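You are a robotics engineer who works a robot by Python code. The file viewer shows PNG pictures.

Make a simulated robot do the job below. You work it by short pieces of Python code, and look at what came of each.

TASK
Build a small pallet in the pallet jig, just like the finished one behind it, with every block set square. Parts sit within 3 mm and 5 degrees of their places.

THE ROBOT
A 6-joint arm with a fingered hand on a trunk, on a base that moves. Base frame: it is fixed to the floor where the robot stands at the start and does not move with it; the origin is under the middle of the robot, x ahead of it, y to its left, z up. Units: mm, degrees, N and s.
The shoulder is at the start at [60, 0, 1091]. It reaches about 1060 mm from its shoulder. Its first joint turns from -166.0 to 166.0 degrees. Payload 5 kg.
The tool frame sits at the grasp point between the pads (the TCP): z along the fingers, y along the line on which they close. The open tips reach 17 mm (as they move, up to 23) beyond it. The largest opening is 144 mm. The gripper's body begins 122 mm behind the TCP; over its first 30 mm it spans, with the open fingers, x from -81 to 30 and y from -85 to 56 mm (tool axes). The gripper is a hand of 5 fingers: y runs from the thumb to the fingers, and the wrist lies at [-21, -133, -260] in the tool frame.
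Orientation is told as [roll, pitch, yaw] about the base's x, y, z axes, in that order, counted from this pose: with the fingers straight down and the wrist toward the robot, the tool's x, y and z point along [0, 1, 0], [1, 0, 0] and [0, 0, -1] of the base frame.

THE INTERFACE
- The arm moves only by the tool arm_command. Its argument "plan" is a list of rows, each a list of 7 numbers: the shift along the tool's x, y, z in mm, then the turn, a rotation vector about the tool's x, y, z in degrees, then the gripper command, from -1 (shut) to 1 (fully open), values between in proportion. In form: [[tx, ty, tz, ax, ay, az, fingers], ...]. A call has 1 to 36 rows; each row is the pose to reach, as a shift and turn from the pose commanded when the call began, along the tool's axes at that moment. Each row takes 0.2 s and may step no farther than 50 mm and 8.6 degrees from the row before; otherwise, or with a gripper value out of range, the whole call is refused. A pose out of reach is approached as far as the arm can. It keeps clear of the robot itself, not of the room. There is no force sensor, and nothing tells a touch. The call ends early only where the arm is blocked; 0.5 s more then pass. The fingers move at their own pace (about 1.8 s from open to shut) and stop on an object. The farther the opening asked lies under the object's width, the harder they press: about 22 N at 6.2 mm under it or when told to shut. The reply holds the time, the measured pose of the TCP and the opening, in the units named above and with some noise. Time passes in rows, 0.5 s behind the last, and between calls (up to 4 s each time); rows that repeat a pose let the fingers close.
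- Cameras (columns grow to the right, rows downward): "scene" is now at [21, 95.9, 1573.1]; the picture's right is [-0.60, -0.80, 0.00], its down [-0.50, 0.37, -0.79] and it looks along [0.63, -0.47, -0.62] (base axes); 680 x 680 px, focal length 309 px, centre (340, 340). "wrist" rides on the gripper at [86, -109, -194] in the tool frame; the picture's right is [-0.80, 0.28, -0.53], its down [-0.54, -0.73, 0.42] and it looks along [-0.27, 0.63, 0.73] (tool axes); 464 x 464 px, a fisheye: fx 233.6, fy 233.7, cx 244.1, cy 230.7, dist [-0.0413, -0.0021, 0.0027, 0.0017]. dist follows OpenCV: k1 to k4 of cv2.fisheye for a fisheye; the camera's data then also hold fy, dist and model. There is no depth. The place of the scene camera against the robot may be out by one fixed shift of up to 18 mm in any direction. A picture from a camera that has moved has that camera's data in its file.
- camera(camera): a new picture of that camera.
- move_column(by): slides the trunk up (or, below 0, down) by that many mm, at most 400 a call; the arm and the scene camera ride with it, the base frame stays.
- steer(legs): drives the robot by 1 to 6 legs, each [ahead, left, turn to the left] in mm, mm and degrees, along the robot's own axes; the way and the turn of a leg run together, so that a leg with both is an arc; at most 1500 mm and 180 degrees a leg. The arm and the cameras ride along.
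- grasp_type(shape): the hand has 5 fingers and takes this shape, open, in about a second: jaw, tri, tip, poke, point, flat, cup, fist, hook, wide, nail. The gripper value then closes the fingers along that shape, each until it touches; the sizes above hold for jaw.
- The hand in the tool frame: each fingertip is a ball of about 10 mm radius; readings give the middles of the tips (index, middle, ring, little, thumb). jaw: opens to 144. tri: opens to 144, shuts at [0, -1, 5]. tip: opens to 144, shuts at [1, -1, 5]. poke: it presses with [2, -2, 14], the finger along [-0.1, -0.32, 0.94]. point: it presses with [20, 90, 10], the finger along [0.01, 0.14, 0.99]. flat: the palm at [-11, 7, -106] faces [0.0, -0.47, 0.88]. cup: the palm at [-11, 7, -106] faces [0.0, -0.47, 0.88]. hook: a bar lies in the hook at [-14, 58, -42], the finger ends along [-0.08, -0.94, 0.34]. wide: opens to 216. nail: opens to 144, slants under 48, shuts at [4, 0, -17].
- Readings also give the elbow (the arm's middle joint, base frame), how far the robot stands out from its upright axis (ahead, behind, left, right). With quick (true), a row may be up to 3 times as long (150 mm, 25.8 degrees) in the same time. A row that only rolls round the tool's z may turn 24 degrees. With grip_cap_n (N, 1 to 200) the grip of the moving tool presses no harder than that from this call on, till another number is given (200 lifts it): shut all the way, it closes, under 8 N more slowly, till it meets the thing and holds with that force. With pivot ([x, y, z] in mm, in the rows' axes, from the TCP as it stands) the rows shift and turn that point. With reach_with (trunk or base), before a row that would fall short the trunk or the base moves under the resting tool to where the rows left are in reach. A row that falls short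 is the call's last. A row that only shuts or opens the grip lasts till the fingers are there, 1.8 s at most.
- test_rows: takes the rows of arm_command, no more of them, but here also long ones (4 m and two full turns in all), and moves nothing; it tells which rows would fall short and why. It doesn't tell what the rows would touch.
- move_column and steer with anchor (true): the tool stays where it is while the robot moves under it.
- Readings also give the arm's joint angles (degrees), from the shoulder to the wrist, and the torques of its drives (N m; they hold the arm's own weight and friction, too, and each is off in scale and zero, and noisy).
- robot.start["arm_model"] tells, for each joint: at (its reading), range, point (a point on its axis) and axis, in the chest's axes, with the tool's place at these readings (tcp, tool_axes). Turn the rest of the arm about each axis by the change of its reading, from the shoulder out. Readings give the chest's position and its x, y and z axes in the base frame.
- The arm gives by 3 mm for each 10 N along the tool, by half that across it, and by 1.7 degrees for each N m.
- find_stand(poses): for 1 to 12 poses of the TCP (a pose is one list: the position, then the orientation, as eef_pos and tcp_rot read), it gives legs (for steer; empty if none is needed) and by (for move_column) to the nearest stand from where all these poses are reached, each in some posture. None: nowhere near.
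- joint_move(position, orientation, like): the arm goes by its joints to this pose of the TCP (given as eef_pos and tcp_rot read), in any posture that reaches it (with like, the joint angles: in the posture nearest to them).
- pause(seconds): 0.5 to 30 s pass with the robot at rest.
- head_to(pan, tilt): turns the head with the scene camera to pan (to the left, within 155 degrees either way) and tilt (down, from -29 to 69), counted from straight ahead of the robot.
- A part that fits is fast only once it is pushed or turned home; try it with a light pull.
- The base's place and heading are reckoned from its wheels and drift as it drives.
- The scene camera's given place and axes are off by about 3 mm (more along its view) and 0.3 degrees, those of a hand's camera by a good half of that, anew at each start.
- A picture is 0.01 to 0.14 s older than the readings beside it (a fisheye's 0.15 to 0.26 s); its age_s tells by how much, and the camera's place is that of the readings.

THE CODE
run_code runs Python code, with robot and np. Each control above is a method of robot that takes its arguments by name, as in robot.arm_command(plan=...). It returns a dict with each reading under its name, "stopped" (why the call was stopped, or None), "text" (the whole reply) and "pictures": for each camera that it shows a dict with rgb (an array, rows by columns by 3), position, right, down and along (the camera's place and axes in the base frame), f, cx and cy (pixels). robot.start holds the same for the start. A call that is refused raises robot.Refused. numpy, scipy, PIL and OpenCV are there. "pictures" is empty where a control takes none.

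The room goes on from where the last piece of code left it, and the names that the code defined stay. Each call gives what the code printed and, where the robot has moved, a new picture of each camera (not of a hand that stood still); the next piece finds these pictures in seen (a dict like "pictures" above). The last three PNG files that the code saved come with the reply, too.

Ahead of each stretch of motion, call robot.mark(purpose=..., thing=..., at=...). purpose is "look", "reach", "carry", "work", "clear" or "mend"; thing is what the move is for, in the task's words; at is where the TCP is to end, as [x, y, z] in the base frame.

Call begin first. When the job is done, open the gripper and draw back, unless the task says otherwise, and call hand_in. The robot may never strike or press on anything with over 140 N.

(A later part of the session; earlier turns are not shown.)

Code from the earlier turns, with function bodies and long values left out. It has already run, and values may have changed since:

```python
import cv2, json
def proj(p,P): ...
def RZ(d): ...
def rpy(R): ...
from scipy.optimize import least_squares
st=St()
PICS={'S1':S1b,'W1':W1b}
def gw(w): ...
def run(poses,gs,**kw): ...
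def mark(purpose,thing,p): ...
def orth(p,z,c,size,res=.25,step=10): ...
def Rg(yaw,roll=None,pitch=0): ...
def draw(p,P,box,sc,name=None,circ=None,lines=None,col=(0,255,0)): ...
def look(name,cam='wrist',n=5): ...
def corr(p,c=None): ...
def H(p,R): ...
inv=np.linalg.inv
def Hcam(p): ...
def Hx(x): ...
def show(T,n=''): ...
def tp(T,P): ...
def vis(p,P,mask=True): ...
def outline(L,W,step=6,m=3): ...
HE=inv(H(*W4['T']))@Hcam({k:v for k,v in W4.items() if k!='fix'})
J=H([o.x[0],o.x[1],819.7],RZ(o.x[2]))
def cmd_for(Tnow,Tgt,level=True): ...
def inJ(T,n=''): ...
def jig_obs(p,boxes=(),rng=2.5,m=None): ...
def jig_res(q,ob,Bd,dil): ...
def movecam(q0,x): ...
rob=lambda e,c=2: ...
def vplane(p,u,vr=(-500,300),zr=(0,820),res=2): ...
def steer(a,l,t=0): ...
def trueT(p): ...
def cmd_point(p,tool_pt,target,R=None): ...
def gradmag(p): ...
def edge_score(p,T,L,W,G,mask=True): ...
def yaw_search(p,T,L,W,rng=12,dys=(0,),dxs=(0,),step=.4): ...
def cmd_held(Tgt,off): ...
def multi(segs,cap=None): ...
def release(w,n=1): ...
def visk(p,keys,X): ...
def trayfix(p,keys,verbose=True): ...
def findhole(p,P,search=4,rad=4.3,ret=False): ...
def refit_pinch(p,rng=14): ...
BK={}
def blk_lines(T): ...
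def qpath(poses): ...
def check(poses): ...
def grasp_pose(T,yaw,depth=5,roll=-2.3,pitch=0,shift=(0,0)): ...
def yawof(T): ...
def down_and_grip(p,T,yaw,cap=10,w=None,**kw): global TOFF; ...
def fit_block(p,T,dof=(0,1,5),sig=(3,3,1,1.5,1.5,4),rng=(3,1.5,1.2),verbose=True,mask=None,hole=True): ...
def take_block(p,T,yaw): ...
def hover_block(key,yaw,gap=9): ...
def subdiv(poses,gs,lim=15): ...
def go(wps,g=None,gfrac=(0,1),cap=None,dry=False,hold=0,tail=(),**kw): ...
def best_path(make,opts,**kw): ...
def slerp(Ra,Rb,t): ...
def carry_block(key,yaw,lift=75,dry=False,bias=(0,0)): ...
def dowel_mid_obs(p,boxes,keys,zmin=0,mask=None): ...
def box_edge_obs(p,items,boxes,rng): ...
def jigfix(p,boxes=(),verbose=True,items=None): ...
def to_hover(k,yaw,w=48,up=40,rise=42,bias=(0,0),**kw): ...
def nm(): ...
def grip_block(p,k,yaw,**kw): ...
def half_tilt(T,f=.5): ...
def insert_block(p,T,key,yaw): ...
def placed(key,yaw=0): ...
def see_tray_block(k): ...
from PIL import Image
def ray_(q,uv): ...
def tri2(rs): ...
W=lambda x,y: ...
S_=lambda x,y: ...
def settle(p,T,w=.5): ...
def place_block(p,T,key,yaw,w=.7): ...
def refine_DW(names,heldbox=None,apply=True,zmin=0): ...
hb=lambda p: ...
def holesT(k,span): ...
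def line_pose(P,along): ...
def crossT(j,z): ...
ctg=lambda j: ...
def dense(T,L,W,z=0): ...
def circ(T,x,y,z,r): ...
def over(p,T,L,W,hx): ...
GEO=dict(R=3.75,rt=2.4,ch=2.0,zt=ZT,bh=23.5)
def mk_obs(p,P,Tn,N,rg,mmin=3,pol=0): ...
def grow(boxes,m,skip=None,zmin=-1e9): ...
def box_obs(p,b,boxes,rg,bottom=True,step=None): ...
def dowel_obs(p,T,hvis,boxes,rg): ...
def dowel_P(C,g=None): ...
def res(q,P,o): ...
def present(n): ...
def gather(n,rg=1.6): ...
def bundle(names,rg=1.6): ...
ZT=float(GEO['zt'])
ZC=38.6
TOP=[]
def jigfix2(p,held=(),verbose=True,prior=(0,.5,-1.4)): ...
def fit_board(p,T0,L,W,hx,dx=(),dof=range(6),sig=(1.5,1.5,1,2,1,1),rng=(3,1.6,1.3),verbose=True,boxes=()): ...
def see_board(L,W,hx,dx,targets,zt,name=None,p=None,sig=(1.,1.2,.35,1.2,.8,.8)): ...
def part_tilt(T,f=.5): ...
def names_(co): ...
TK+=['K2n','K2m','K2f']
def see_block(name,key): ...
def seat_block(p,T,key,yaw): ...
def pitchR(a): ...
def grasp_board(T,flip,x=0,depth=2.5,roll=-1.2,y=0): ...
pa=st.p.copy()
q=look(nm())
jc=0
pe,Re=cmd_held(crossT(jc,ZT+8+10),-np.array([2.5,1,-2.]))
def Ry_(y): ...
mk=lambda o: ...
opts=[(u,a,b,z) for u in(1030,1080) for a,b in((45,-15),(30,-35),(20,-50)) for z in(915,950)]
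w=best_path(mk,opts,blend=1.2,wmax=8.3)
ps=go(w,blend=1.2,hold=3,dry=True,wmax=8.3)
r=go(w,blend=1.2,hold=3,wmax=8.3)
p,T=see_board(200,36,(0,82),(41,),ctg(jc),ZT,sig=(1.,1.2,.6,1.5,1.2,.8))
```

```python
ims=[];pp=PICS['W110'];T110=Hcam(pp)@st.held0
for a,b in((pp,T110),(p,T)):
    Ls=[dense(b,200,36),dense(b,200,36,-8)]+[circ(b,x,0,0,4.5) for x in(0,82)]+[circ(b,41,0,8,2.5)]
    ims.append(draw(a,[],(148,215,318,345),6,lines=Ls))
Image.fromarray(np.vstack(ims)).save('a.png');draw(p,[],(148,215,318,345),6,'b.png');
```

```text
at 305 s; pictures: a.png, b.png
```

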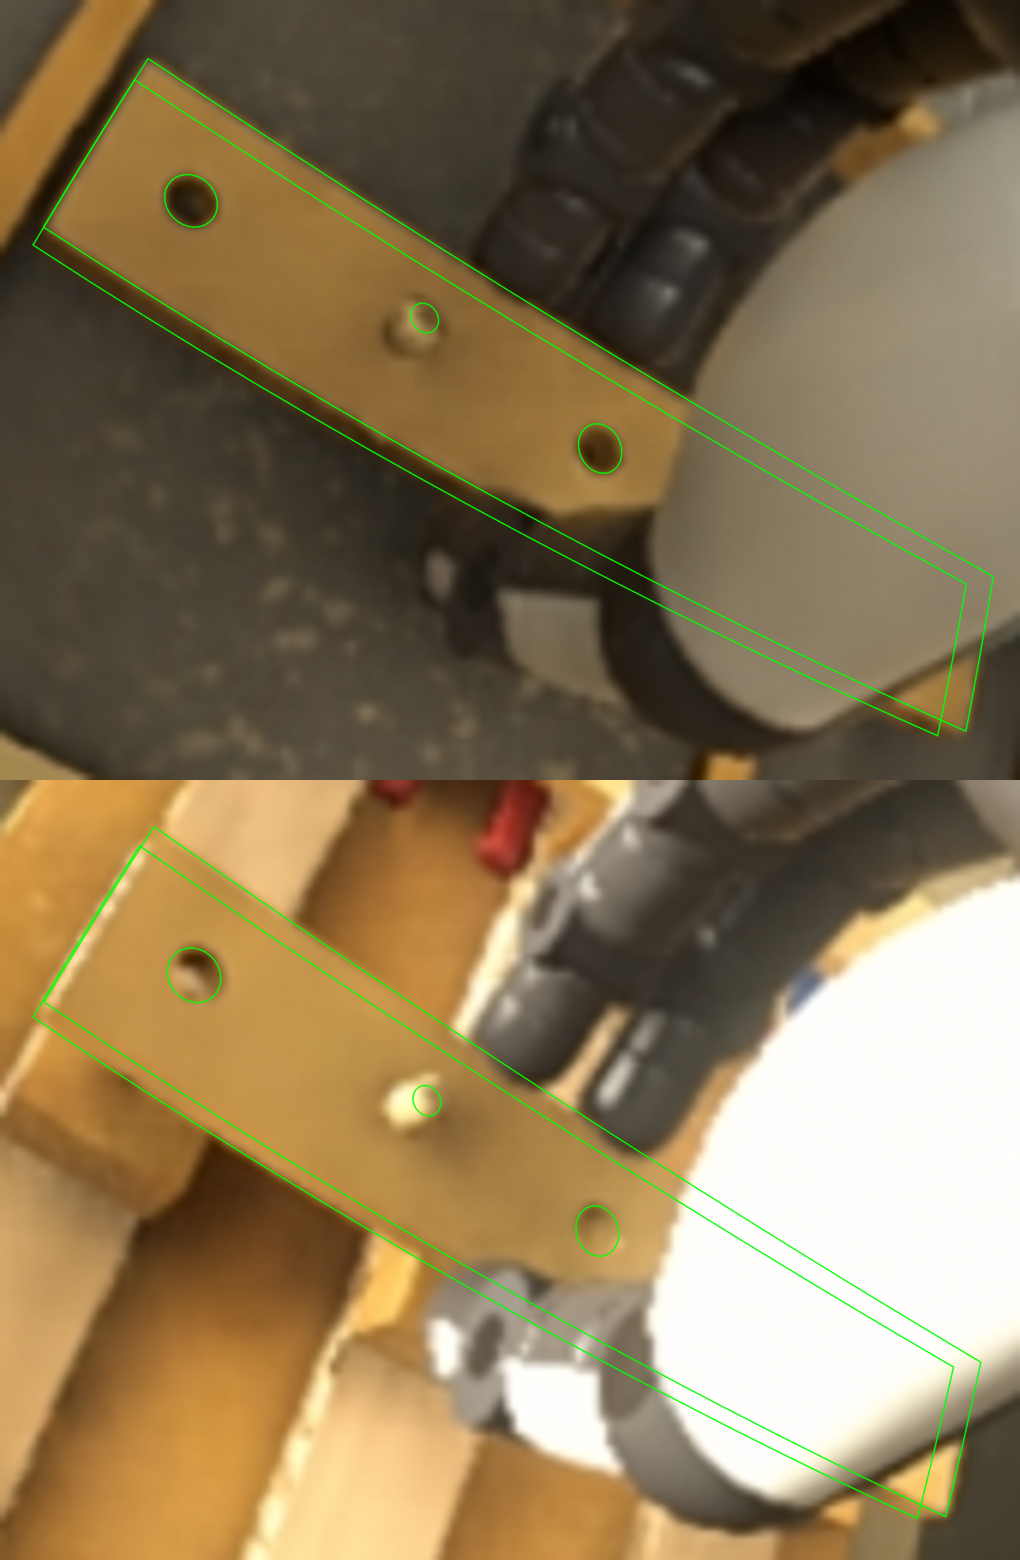

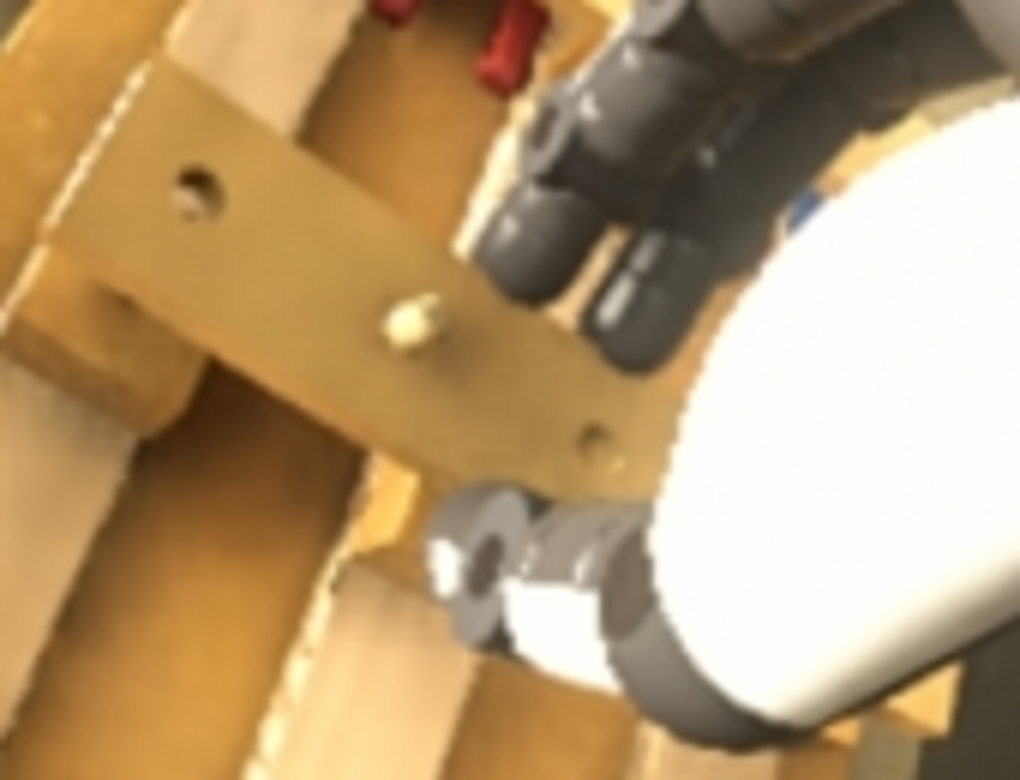

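```python
def fit_board(p,T0,L,W,hx,dx=(),dof=range(6),sig=(1.5,1.5,1,2,1,1),rng=(3,1.6,1.3),verbose=True,boxes=(),x0=None,sel=None,force=(),pts=(),tw=.8):
    q=corr(p);dof=list(dof);x=np.zeros(len(dof)+2);rh=4.5
    if x0 is not None:x[:len(dof)]=x0
    def Tx(x): y=np.zeros(6);y[dof]=x[:len(dof)];return T0@Hx(y)
    for rg in rng:
        T=Tx(x);O=[];o=box_obs(p,(T,L,W,8),boxes,rg,step=5)
        if sel is not None:k=sel(o['P']);o={a:b[k] for a,b in o.items()}
        O.append((o['P'],o,np.where(o['fr'],-.2,-.1),np.where(o['fr'],.5,.35),'s'))
        P0,N0=outline(L,W,5);P=tp(T,P0);N=N0@T[:3,:3].T;ang=((q['position']-P)*N).sum(1)/np.linalg.norm(q['position']-P,axis=1);k=(ang>.3)&vis(p,P+3*N)&vis(p,P-3*N)
        if k.any() and rg<2 and tw:
            g,uv,n=mk_obs(p,P[k],np.cross(N[k],T[:3,2]),N[k],rg,2);O.append((P0[k][g],dict(uv=uv[g],n=n[g]),0,tw,'t'))
        a=np.arange(16)*np.pi/8;U=np.c_[np.cos(a),np.sin(a),0*a]
        for h in hx:
            P0=U*rh+[h,0,0];P=tp(T,P0);N=U@T[:3,:3].T
            if h in force or vis(p,P+2*N).all():
                g,uv,n=mk_obs(p,P,np.cross(N,T[:3,2])*.5,N,min(rg,1.8),4,pol=-1);O.append((P0[g],dict(uv=uv[g],n=n[g]),None,.4,'h%d'%h))
        for d_ in dx:
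            Td=H([d_,0,8.],np.eye(3));o=dowel_obs(p,T@Td,7,[],rg)
            if o and len(o['C']):O.append((tp(Td,dowel_P(o['C'])),o,GEO['dil_d'],.7,'d%d'%d_))
        def f(x,det=False):
            T=Tx(x);R={t:res(q,tp(T,P),o)-(x[-1] if d is None else d+(x[-2] if t=='s' else 0)) for P,o,d,s,t in O if len(P)}
            if det:return R
            return np.concatenate([rob(R[t]/s) for P,o,d,s,t in O if len(P)]+[(proj(q,tp(T,np.array(P,float)))-uv)/s for P,uv,s in pts]+[x[:len(dof)]/np.array(sig)[dof],x[-2:]/[.15,.4]])
        s_=least_squares(f,x);x=s_.x
    if verbose:print('board fit',x,'sd',np.sqrt(np.diag(inv(s_.jac.T@s_.jac)))[:len(dof)].round(2),{t:(len(v),round(float(np.median(np.abs(v))),2)) for t,v in f(x,True).items()})
    return Tx(x)
def see_board(L,W,hx,dx,targets,zt,name=None,p=None,sig=(1.,1.2,.35,1.2,.8,.8),box=(90,180,340,380),sc=4,**kw):
    p=p or look(name or nm());T=fit_board(p,Hcam(p)@st.held0,L,W,hx,dx,sig=sig,**kw);st.held=inv(Hcam(p))@T
    jigfix2(p,[(T,L,W,8)]);T=Hcam(p)@st.held;inJ(T,'board');st.pic=p;st.T=T
    st.err=np.array([tp(inv(J)@T,[x,0,-8])-[*t,zt] for x,t in targets]);print('bottom holes - dowel tips',st.err.round(1).tolist(),p['r']['fingertips'])
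    draw(p,[],box,sc,'a.png',lines=over(p,T,L,W,hx));return p,T
KW=dict(sel=lambda P:P[:,0]<99,force=(0,),sig=(1,1.2,.6,2.5,2,.8))
p,T=see_board(200,36,(0,82),(41,),ctg(jc),ZT,p=p,x0=[-.4,.3,0,0,-2.3,0],**KW)
draw(p,[],(148,215,318,345),6,'b.png',lines=[dense(T,200,36),dense(T,200,36,-8)]+[circ(T,x,0,0,4.5) for x in(0,82)]+[circ(T,41,0,8,2.5)]);
```

```text
board fit [ 0.23 -0.16 -0.66 -3.13 -3.57  0.89  0.08 -0.14] sd [0.21 0.28 0.43 1.06 0.75 0.4 ] {'s': (26, 0.19), 't': (15, 1.06), 'h0': (16, 0.12), 'h82': (13, 0.29), 'd41': (8, 1.09)}
jigfix [-0.95  0.31 -0.93  0.1  -0.07 -0.05] {'b': (148, 0.3), 'k': (2, 0.67), 'd': (39, 0.47), 'g': (44, 0.11)} sd [0.29 0.31 0.24] true-cmd [ 2.91  0.23 -2.33]
board [ 0.93 -0.77 65.51] rpy [-3.17 -3.72  0.53]
bottom holes - dowel tips [[1.5, -2.2, 3.7], [1.2, -1.0, 9.0], [0.8, -0.5, 14.3]] [[12.1, 23.3, 5.0], [-12.1, 23.9, 5.9], [-35.4, -6.0, -92.9], [-51.7, -8.2, -99.8], [-0.8, -28.9, 4.6]]
at 305 s; pictures: a.png, b.png
```

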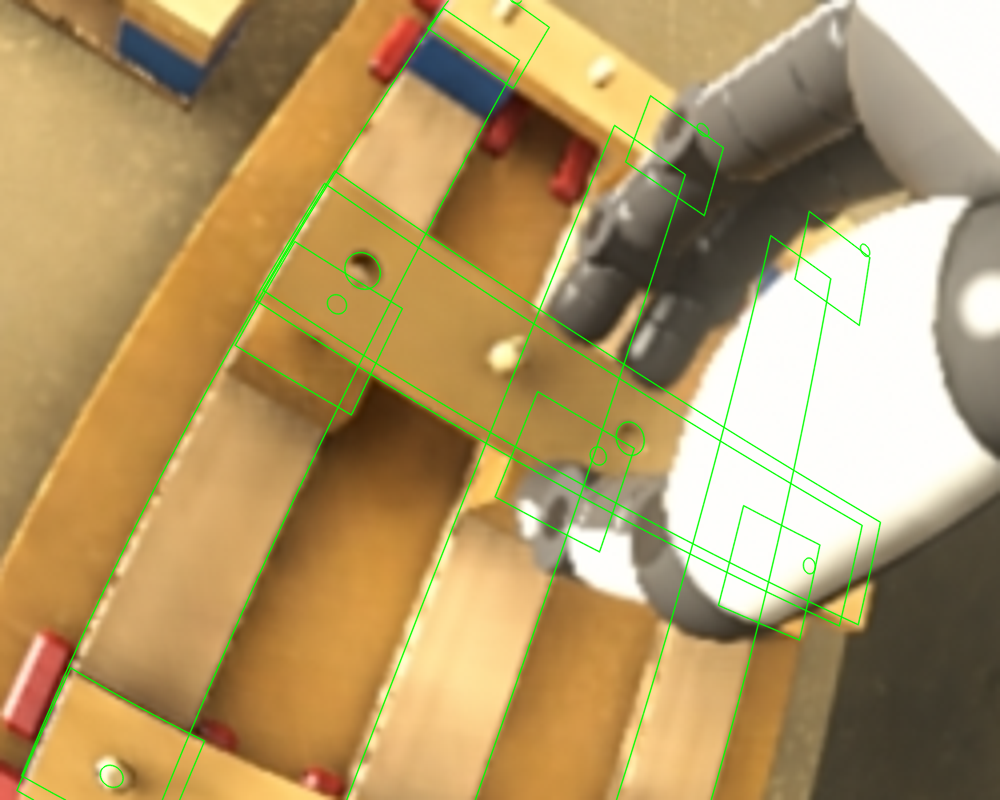

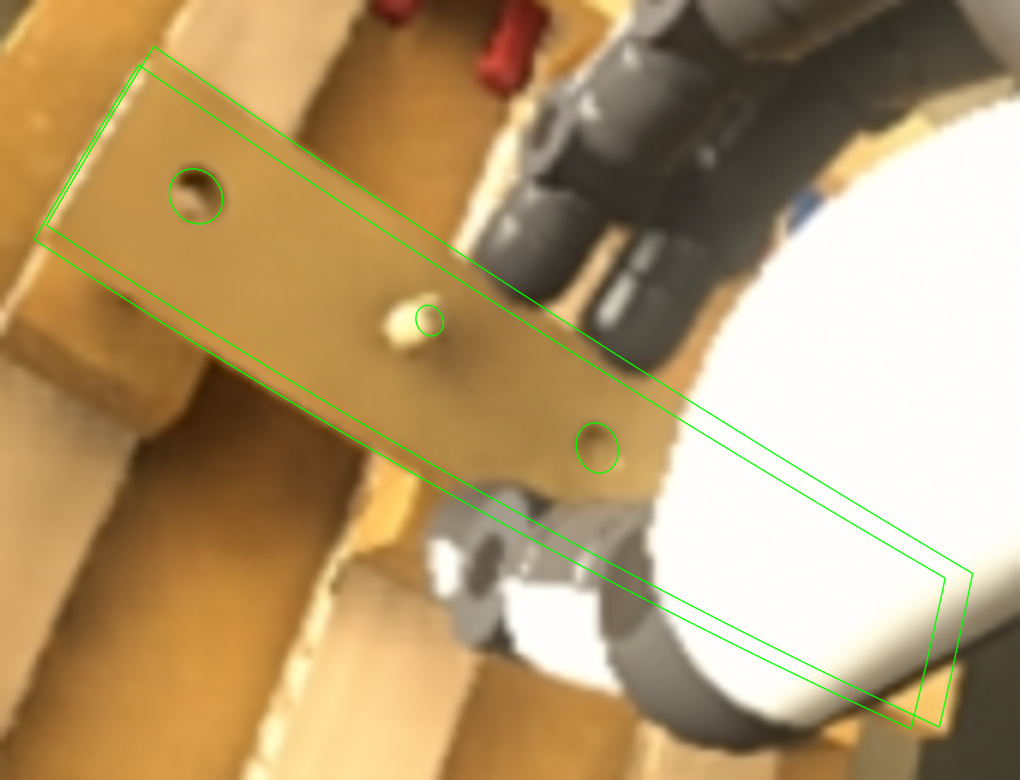

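```python
def rectify(p,T,x0,x1,y0,y1,res=.15,z=0):
    xs=np.arange(x1,x0,-res);ys=np.arange(y0,y1,res);XX,YY=np.meshgrid(xs,ys);uv=proj(corr(p),tp(T,np.c_[XX.ravel(),YY.ravel(),np.full(XX.size,z)])).reshape(*XX.shape,2).astype(np.float32)
    im=cv2.remap(p['rgb'],uv[...,0],uv[...,1],cv2.INTER_CUBIC)
    return im,(lambda x,y:(int(round((x1-x)/res)),int(round((y-y0)/res))))
def enh(im,lo=.6,hi=1.3):
    m=np.median(im.reshape(-1,3),0);return np.clip((im/m-lo)/(hi-lo)*255*(m/m.max())**.5,0,255).astype(np.uint8)
out=[]
for a in(PICS['W110'],p):
    im,f_=rectify(a,Hcam(a)@st.held0,-30,112,-30,34,.12);im=enh(im)
    for y in(-18,0,18):
        for x in(100,82,41,0,-20):cv2.drawMarker(im,f_(x,y),(0,255,0),cv2.MARKER_CROSS,9,1)
    out.append(im)
Image.fromarray(np.vstack(out)).save('a.png')
```

```text
at 305 s; pictures: a.png
```

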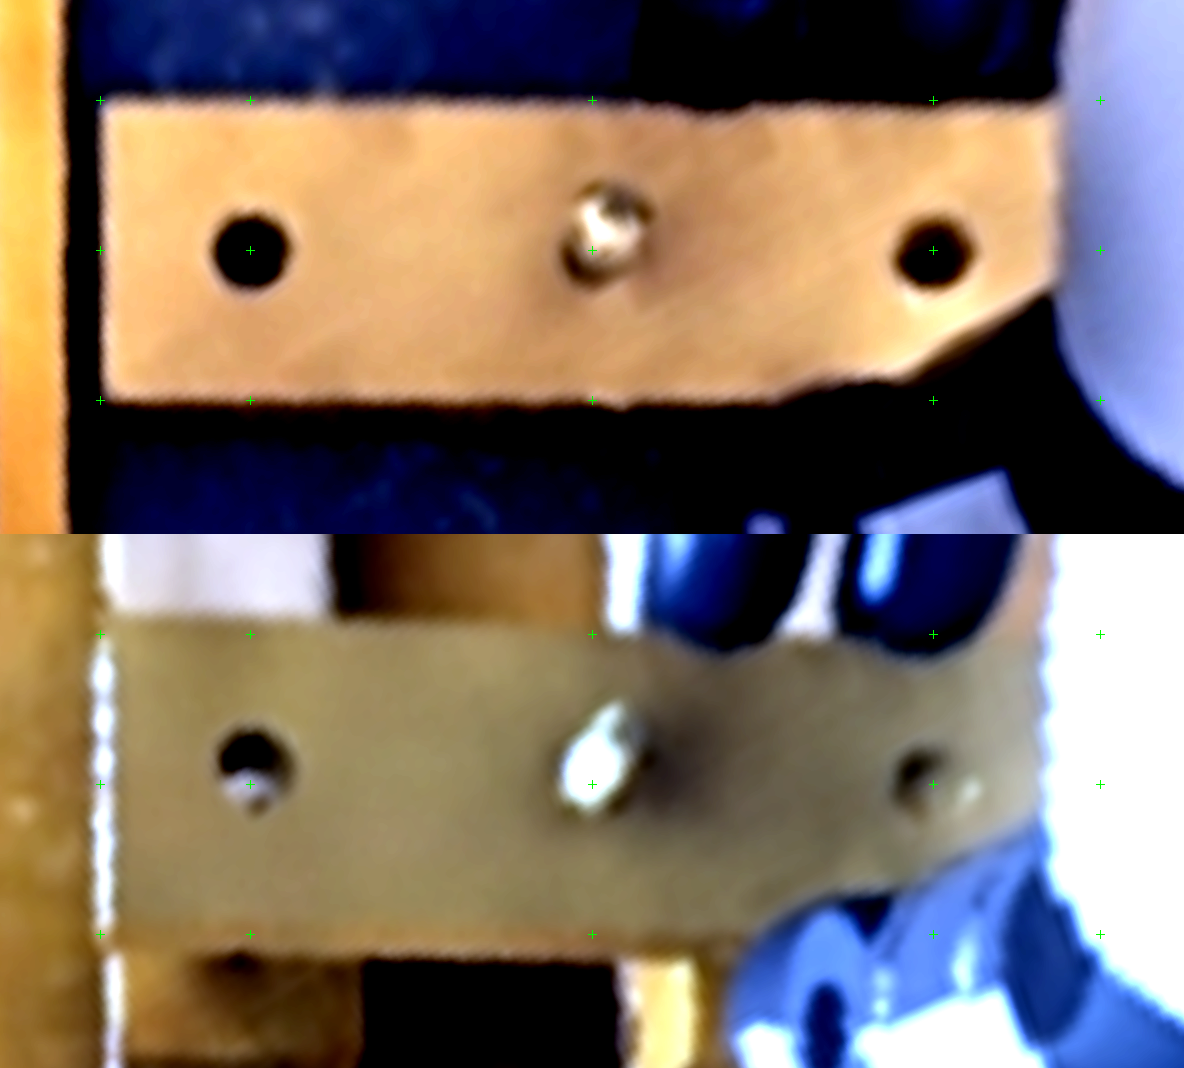

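```python
Th=Hcam(p)@st.held0
PT=[([-100,18,0],np.array([305.0,336.5]),.25),([82,0,0],proj(corr(p),tp(Th,[81.5,-1.8,0])),.15),([0,0,0],proj(corr(p),tp(Th,[-.1,-.2,0])),.2)]
KW=dict(sel=lambda P:P[:,0]<99,force=(0,),sig=(1,1.2,.5,.4,2,.8),tw=0)
p,T=see_board(200,36,(0,82),(),ctg(jc),ZT,p=p,x0=[-.4,.3,0,0,-2.3,0],pts=PT,**KW);st.held1=st.held.copy()
JM0=np.array([2.7,.6]);pe,Re=cmd_for(part_tilt(settle(p,T,.5),.9),crossT(jc,ZT+8+3));print(pe-st.p,rpy(Re))
go([(pe,Re)],vmax=4,ease=False,hold=3);st.held00=st.held0;st.held0=st.held1
p,T=see_board(200,36,(0,82),(),ctg(jc),ZT,**dict(KW,sig=(1,1.2,.35,.4,.8,.8)))
draw(p,[],(148,215,318,345),6,'b.png',lines=[dense(T,200,36),dense(T,200,36,-8)]+[circ(T,x,0,0,4.5) for x in(0,82)]+[circ(T,41,0,8,2.5)]);
```

```text
board fit [ 0.01  0.01 -0.32 -0.07 -3.26  0.53  0.22 -0.11] sd [0.14 0.22 0.36 0.38 0.29 0.17] {'s': (26, 0.23), 'h0': (16, 0.25), 'h82': (14, 0.18)}
jigfix [-0.95  0.31 -0.93  0.1  -0.07 -0.05] {'b': (149, 0.29), 'k': (2, 0.67), 'd': (39, 0.47), 'g': (44, 0.11)} sd [0.29 0.31 0.24] true-cmd [ 2.91  0.23 -2.33]
board [ 0.71 -0.6  65.85] rpy [-0.09 -3.45  0.08]
bottom holes - dowel tips [[1.2, -1.0, 4.4], [1.0, -0.4, 9.3], [0.6, -0.6, 14.2]] [[12.1, 23.3, 5.0], [-12.1, 23.9, 5.9], [-35.4, -6.0, -92.9], [-51.7, -8.2, -99.8], [-0.8, -28.9, 4.6]]
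[ 0.02  0.43 -6.96] [ -3.14  -0.52 -91.06]
rows 5 ik 0.0 maxstep [0. 1. 1. 1. 2. 1.] min|J5| 46.0 end [ 40.  37.  88. -61.  49.  70.]
t 305.8 pos [ 794.67 -678.18  884.3 ] rpy [ -2.9  -0.2 -91.4] err [ 1.3  -2.39 -1.23] [ 0.32 -0.25 -0.34] w 31.1 stop None
  q [39.8, 37.5, 0.0, 87.1, -60.3, 49.1, 69.6] tau [0.13, -34.36, -0.64, -15.76, -1.67, -0.66, 0.25] chest [ 268.52 -149.71 1089.9 ]
W112 camTCP [ 796.81 -676.34  884.51] [ -2.77  -0.18 -91.31] err [ 3.45 -0.56 -1.02] [ 0.33 -0.38 -0.25]
board fit [ 0.1   0.08 -0.09 -0.09 -0.68  0.29  0.17 -0.24] sd [0.17 0.22 0.3  0.38 0.53 0.31] {'s': (27, 0.14), 'h0': (16, 0.11), 'h82': (16, 0.07)}
jigfix [-1.73  0.74 -1.62  0.08 -0.05  0.04] {'b': (150, 0.34), 'k': (2, 0.71), 'd': (37, 0.49), 'g': (43, 0.19)} sd [0.27 0.3  0.25] true-cmd [ 1.95  0.37 -2.84]
board [-0.35  0.07 59.04] rpy [ 0.31 -1.26  0.39]
bottom holes - dowel tips [[-0.3, -0.7, 0.7], [-0.4, 0.3, 2.5], [-0.6, 0.6, 4.3]] [[12.1, 23.3, 5.0], [-12.1, 23.9, 5.9], [-35.4, -6.0, -92.9], [-51.7, -8.2, -99.8], [-0.8, -28.9, 4.6]]
at 306 s; pictures: scene, wrist, a.png, b.png
```

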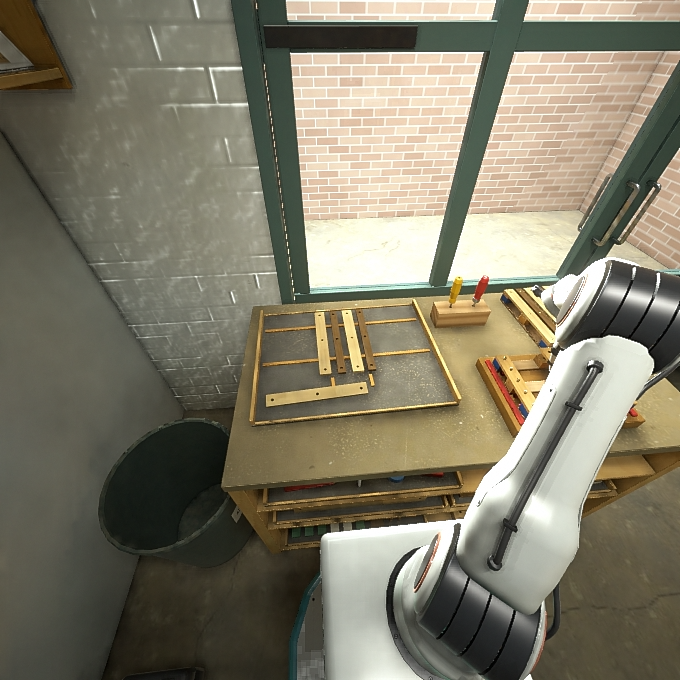

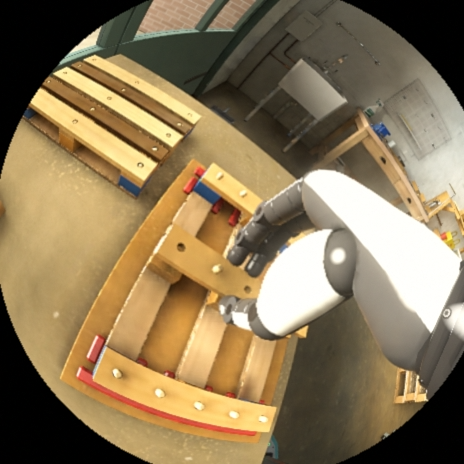

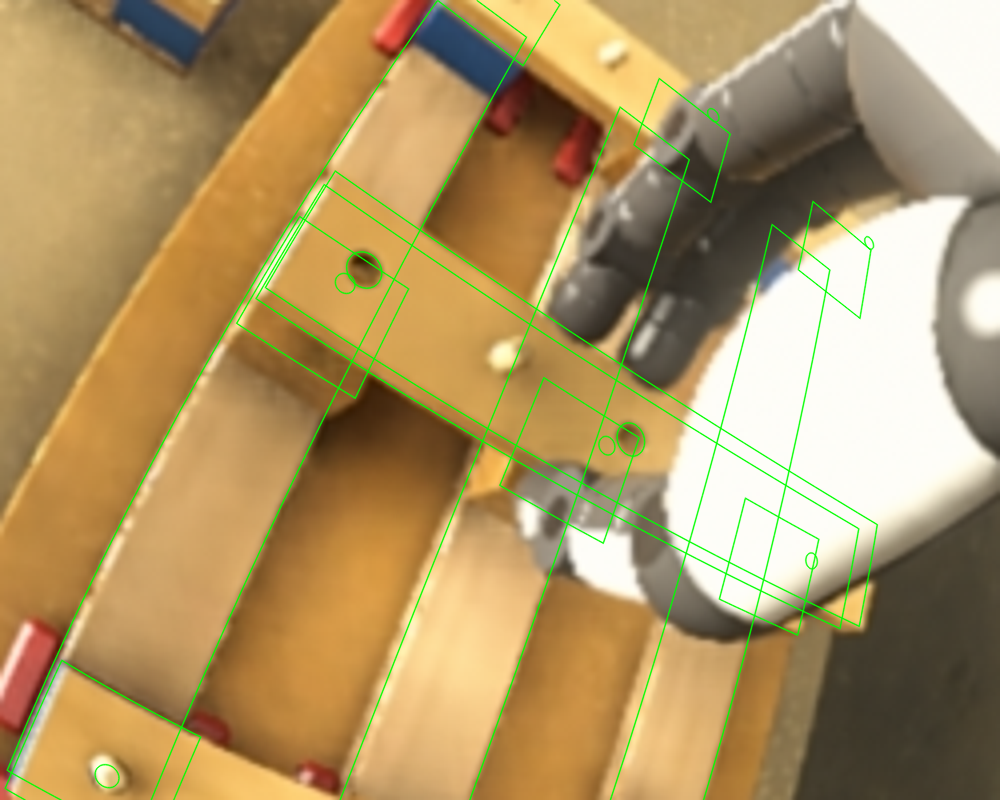

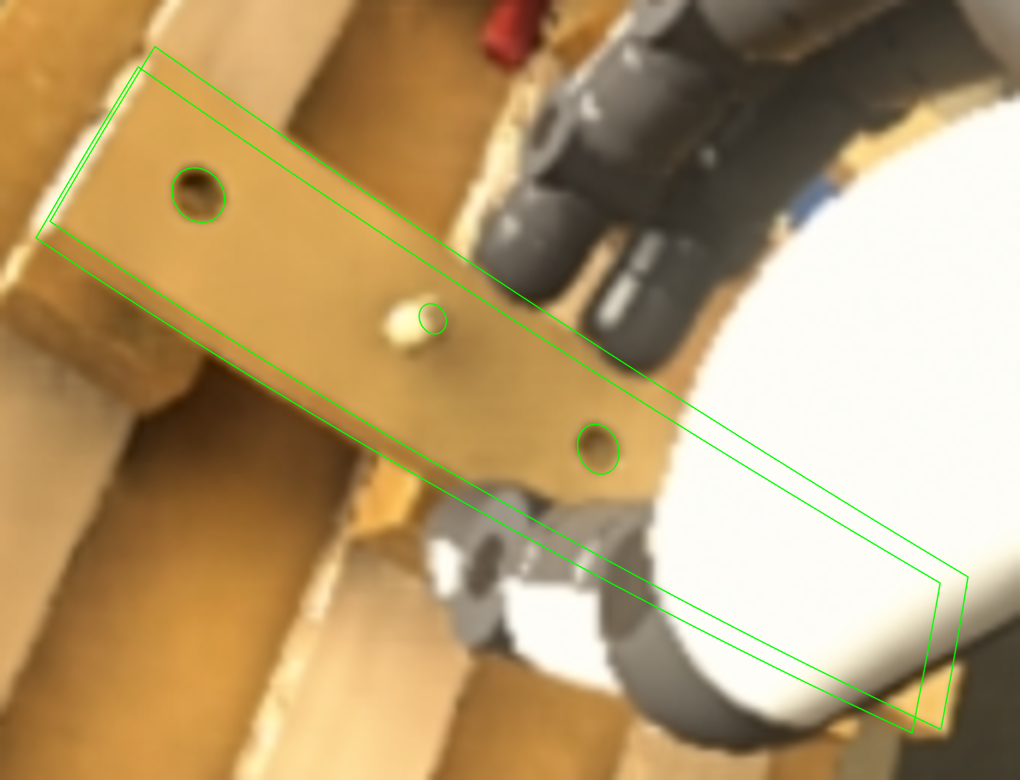

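```python
pa,Ra=st.p.copy(),st.R.copy()
ps=[(pa+[0,-.1,-z],Ra) for z in(1.5,3.3,5.3,7.3,9,9,9)]
r=run(ps,[-1]*len(ps));p,T=see_board(200,36,(0,82),(),ctg(jc),ZT,**dict(KW,sig=(1,1.2,.35,.4,1.5,.8)))
draw(p,[],(148,215,318,345),6,'b.png');
```

```text
t 307.3 pos [ 794.87 -678.85  876.9 ] rpy [ -2.9  -0.2 -91.4] err [ 1.5  -2.96  0.37] [ 0.32 -0.25 -0.34] w 31.0 stop None
  q [39.7, 38.4, 0.0, 87.0, -60.8, 48.6, 70.6] tau [-1.37, -34.46, -0.58, -15.93, -1.47, -0.87, 0.26] chest [ 268.42 -149.74 1089.9 ]
W113 camTCP [ 796.71 -676.19  876.55] [ -2.91  -0.24 -91.36] err [ 3.34 -0.31  0.02] [ 0.28 -0.24 -0.3 ]
board fit [ 0.07  0.37 -0.07 -0.24 -0.61  0.62  0.15  0.14] sd [0.19 0.22 0.3  0.38 0.66 0.37] {'s': (27, 0.11), 'h0': (16, 0.22), 'h82': (16, 0.09)}
jigfix [-0.87  0.38 -2.28  0.08 -0.1   0.06] {'b': (149, 0.35), 'd': (38, 0.36), 'g': (42, 0.16)} sd [0.26 0.28 0.24] true-cmd [ 2.9   0.23 -2.55]
board [ 0.57  0.13 50.37] rpy [ 0.1  -1.11  0.7 ]
bottom holes - dowel tips [[0.6, -1.1, -7.8], [0.5, 0.3, -6.2], [0.3, 1.1, -4.6]] [[12.1, 23.3, 5.0], [-12.1, 23.9, 5.9], [-35.4, -6.0, -92.9], [-51.7, -8.2, -99.8], [-0.8, -28.9, 4.6]]
at 307 s; pictures: scene, wrist, a.png, b.png
```

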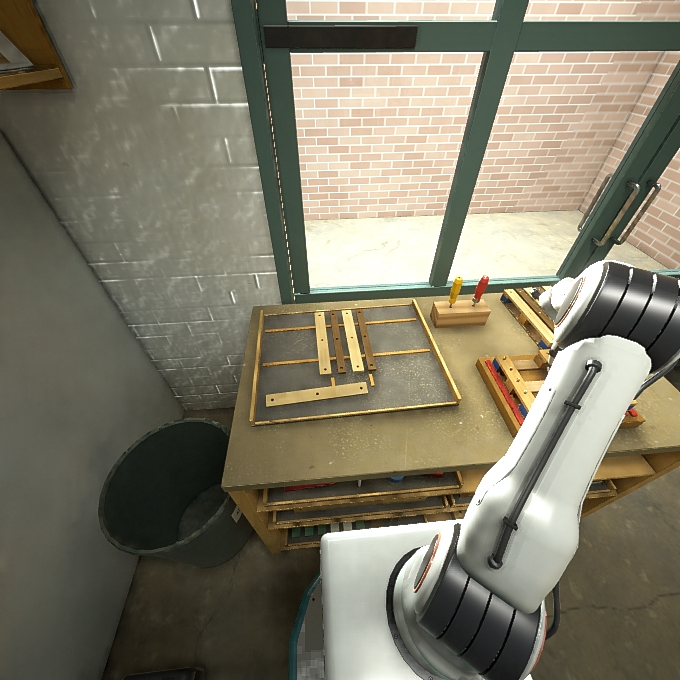

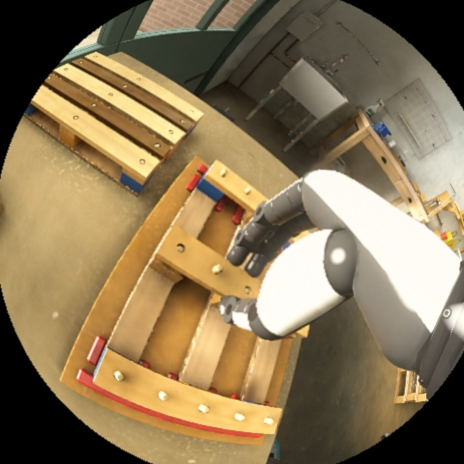

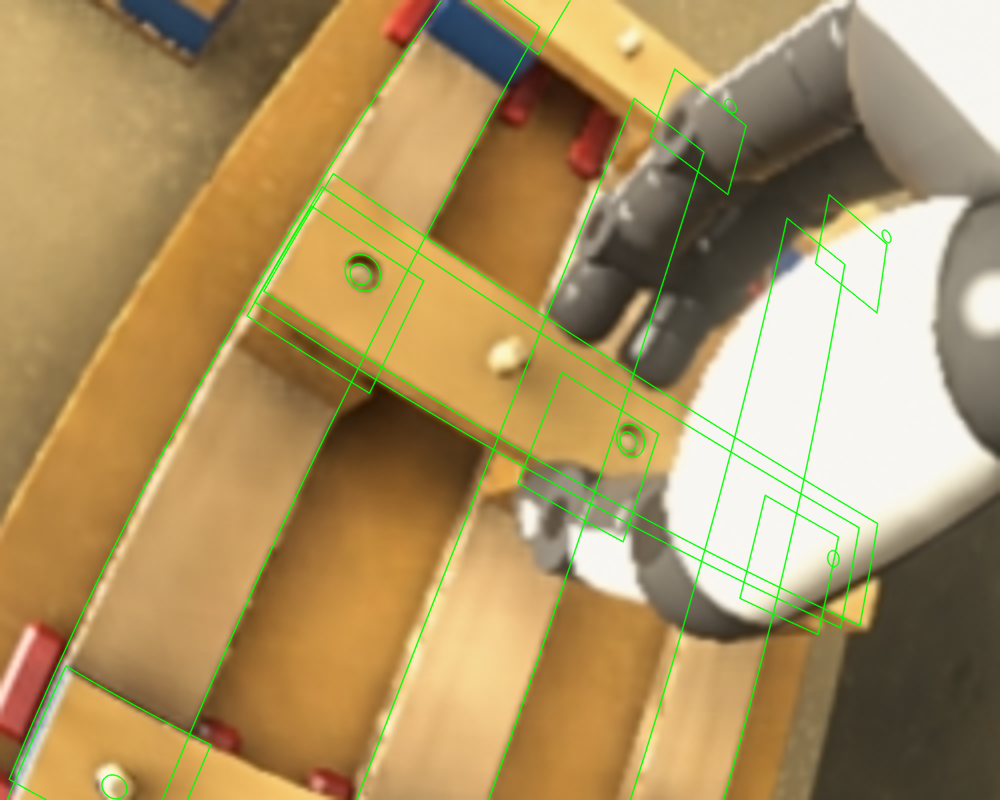

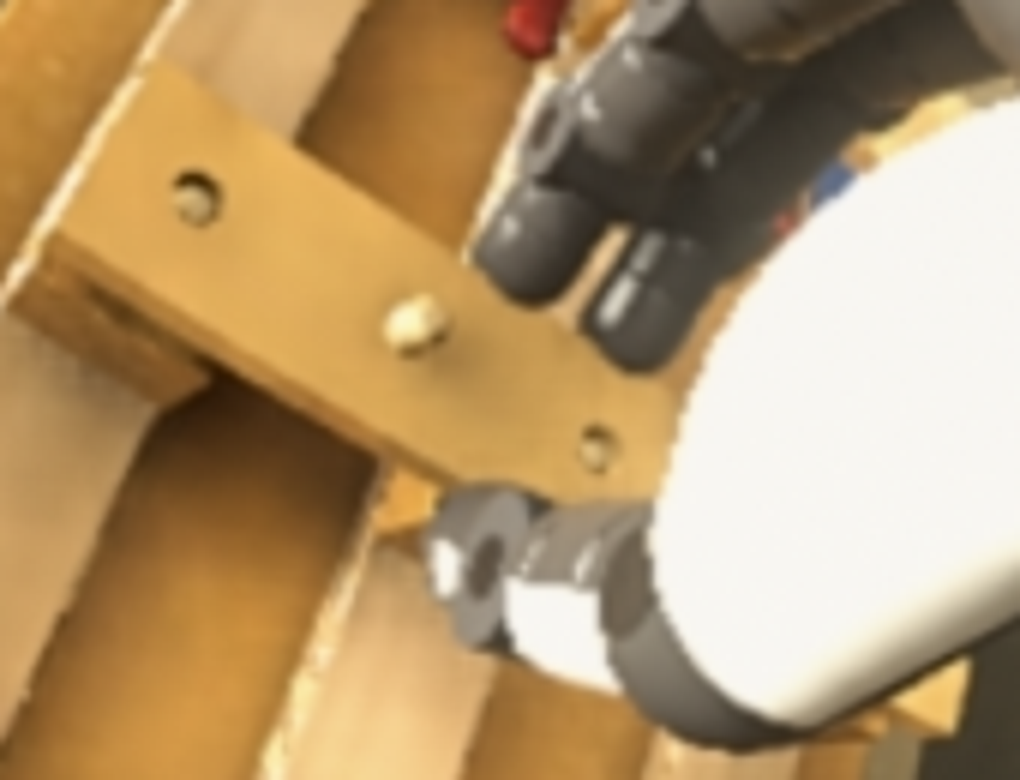

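```python
pa,Ra=st.p.copy(),st.R.copy()
ps=[(pa+[-.3,0,-z],Ra) for z in(3.5,8,11.5,13.2,13.2,13.2)]
r=run(ps,[-1]*len(ps));p,T=see_board(200,36,(),(),ctg(jc),ZT,**dict(KW,sig=(1,1.2,1,.4,2.5,.8),force=()))
draw(p,[],(148,215,318,345),6,'b.png');
```

```text
t 308.6 pos [ 794.72 -678.68  864.5 ] rpy [ -2.7  -0.2 -91.4] err [ 1.65 -2.8   1.17] [ 0.31 -0.45 -0.34] w 31.1 stop None
  q [39.7, 39.4, 0.0, 87.2, -61.5, 47.6, 72.4] tau [-0.57, -32.79, -0.31, -14.78, -1.21, -0.73, 0.14] chest [ 268.36 -149.54 1089.9 ]
W114 camTCP [ 796.11 -677.06  864.65] [ -2.8   -0.39 -91.37] err [ 3.04 -1.18  1.33] [ 0.13 -0.35 -0.31]
board fit [-0.01  0.4   0.57 -0.11 -0.86  0.64  0.17  0.  ] sd [1.   0.52 0.86 0.4  0.99 0.55] {'s': (27, 0.12)}
jigfix [ 0.22  0.83 -1.61  0.18  0.    0.05] {'b': (150, 0.37), 'd': (57, 0.49), 'g': (42, 0.16)} sd [0.24 0.26 0.21] true-cmd [ 3.34  0.13 -0.61]
board [ 0.63  0.07 39.75] rpy [ 0.18 -1.36  0.7 ]
bottom holes - dowel tips [[0.7, -1.2, -18.7], [0.6, 0.3, -16.8], [0.3, 1.0, -14.8]] [[12.1, 23.3, 5.0], [-12.1, 23.9, 5.9], [-35.4, -6.0, -92.9], [-51.7, -8.2, -99.8], [-0.8, -28.9, 4.6]]
at 309 s; pictures: scene, wrist, a.png, b.png
```

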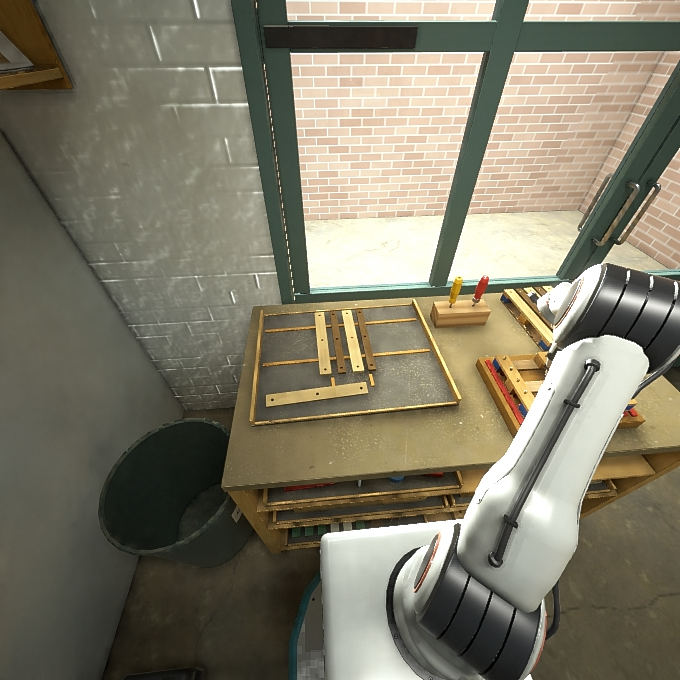

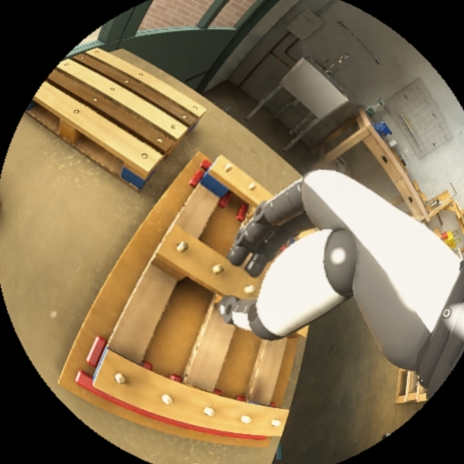

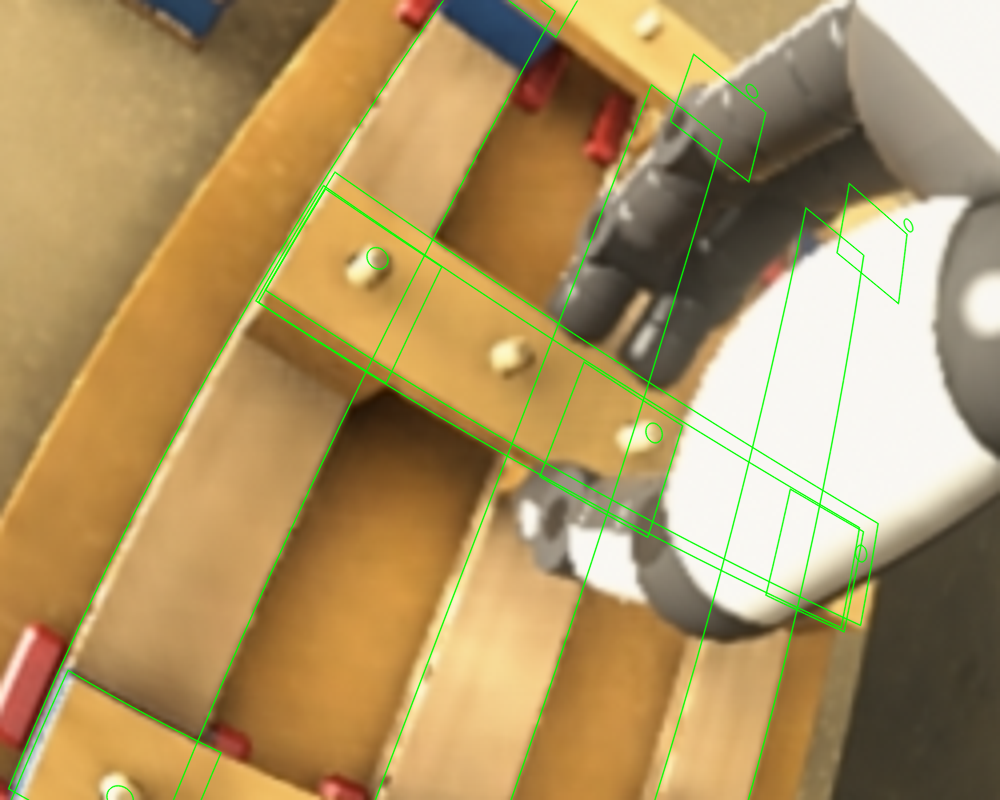

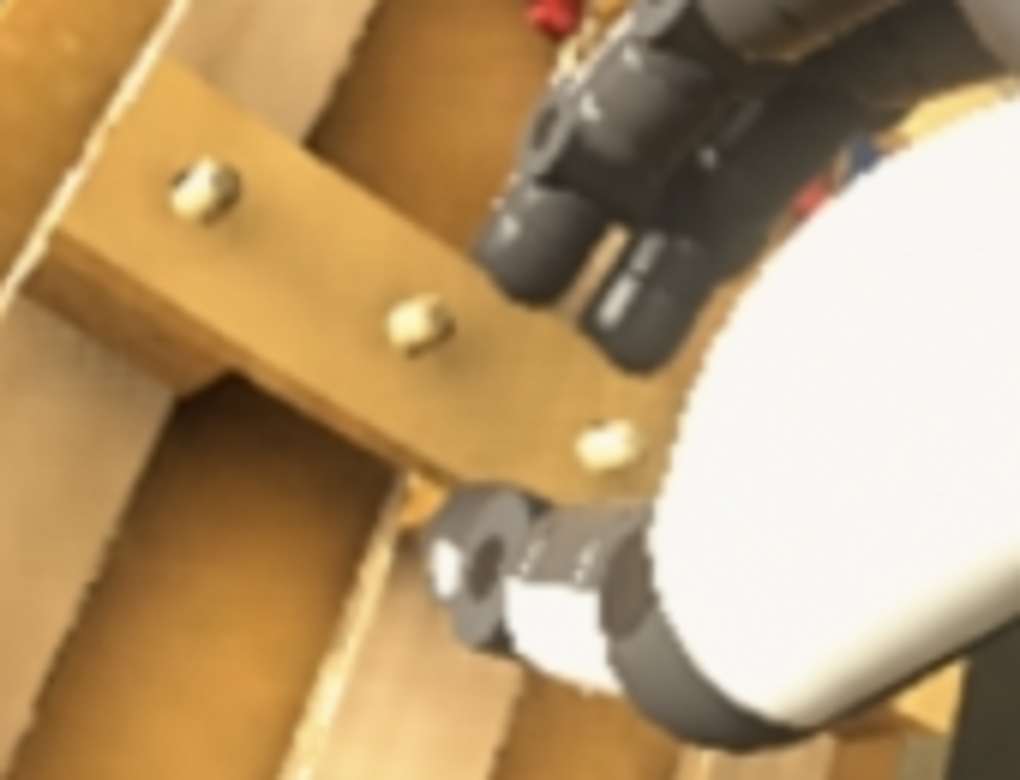

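```python
TOP.append((crossT(0,ZC),200,36,8));release(48);st.thing='dark deck board'
BK['K2']=holesT('K2',132);show(BK['K2'],'K2');y=yawof(BK['K2']);TOFF=np.array([5.5,.5,0.])
Re=Rg(y-90,-1.);TH=np.array([0,-28.3,4.4]);pe=np.array([1062.8,-133,805.])-Re@TH-TOFF;ph=pe+[0,0,28];mark('reach',st.thing,pe)
mk=lambda o:[(st.p+[0,0,42],st.R),(np.array([o[0],-400,915.]),slerp(st.R,Re,.6)),(ph+[-20,-22,24],Re),(ph,Re)]
w=best_path(mk,[(a,0) for a in(880,920)],blend=1.2)
r=go(w,blend=1.2,hold=2,g=gw(33),gfrac=(.3,.8));p=look(nm());trayfix(p,TK);print(tp(trueT(p),np.array(r['fingertips'])[[0,1,4]]),r['fingertips'])
Image.fromarray(orth(p,805,(1070,-120),(360,260),.35)).save('a.png')
```

```text
t 310.1 pos [ 795.41 -678.89  861.9 ] rpy [ -2.8  -0.2 -91.3] err [ 2.34 -3.01 -1.43] [ 0.31 -0.35 -0.24] w 47.8 stop None
  q [39.7, 39.5, 0.0, 87.4, -61.7, 47.4, 72.6] tau [-0.01, -34.02, -0.09, -15.79, -1.57, -0.48, 0.12] chest [ 268.61 -149.68 1089.9 ]
K2 [1062.69 -153.02  805.  ] rpy [ 0.    0.   -0.14]
rows 19 ik 0.0 maxstep [4. 5. 7. 1. 4. 3.] min|J5| 47.0 end [-11.  61.  53. -66.  92.  85.]
t 314.7 pos [1062.11 -164.23  840.9 ] rpy [ -0.2  -0.9 -90.5] err [ 4.88 -2.52  3.01] [ 0.1   0.2  -0.36] w 33.0 stop None
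  q [-10.3, 61.8, 0.0, 51.0, -66.1, 93.4, 84.0] tau [-0.08, -39.47, -0.4, -14.17, -2.24, -0.3, 0.03] chest [ 268.43 -148.06 1090.9 ]
W115 camTCP [1061.17 -162.39  839.32] [ -0.17  -0.92 -90.47] err [ 3.94 -0.67  1.43] [ 0.08  0.17 -0.33]
fix [ 3.35  1.6   1.29  0.03 -0.08 -0.01] res px [0.48 0.49 0.26 0.3  0.49 0.49 0.51 0.26 0.33 0.35 0.14]
['D3r', 'D1n', 'K1n', 'D2n', 'D1m', 'K1m', 'D2m', 'D1f', 'K1f', 'D2f', 'K2f'] true-cmd [7.52 1.04 2.55]
[[1076.61 -187.68  834.24]
 [1052.21 -187.46  834.98]
 [1065.18 -133.44  836.52]] [[12.1, 26.8, 6.6], [-12.3, 26.8, 5.9], [-34.6, -10.1, -77.8], [-52.9, -11.7, -86.9], [0.2, -27.3, 3.5]]
at 315 s; pictures: scene, wrist, a.png
```

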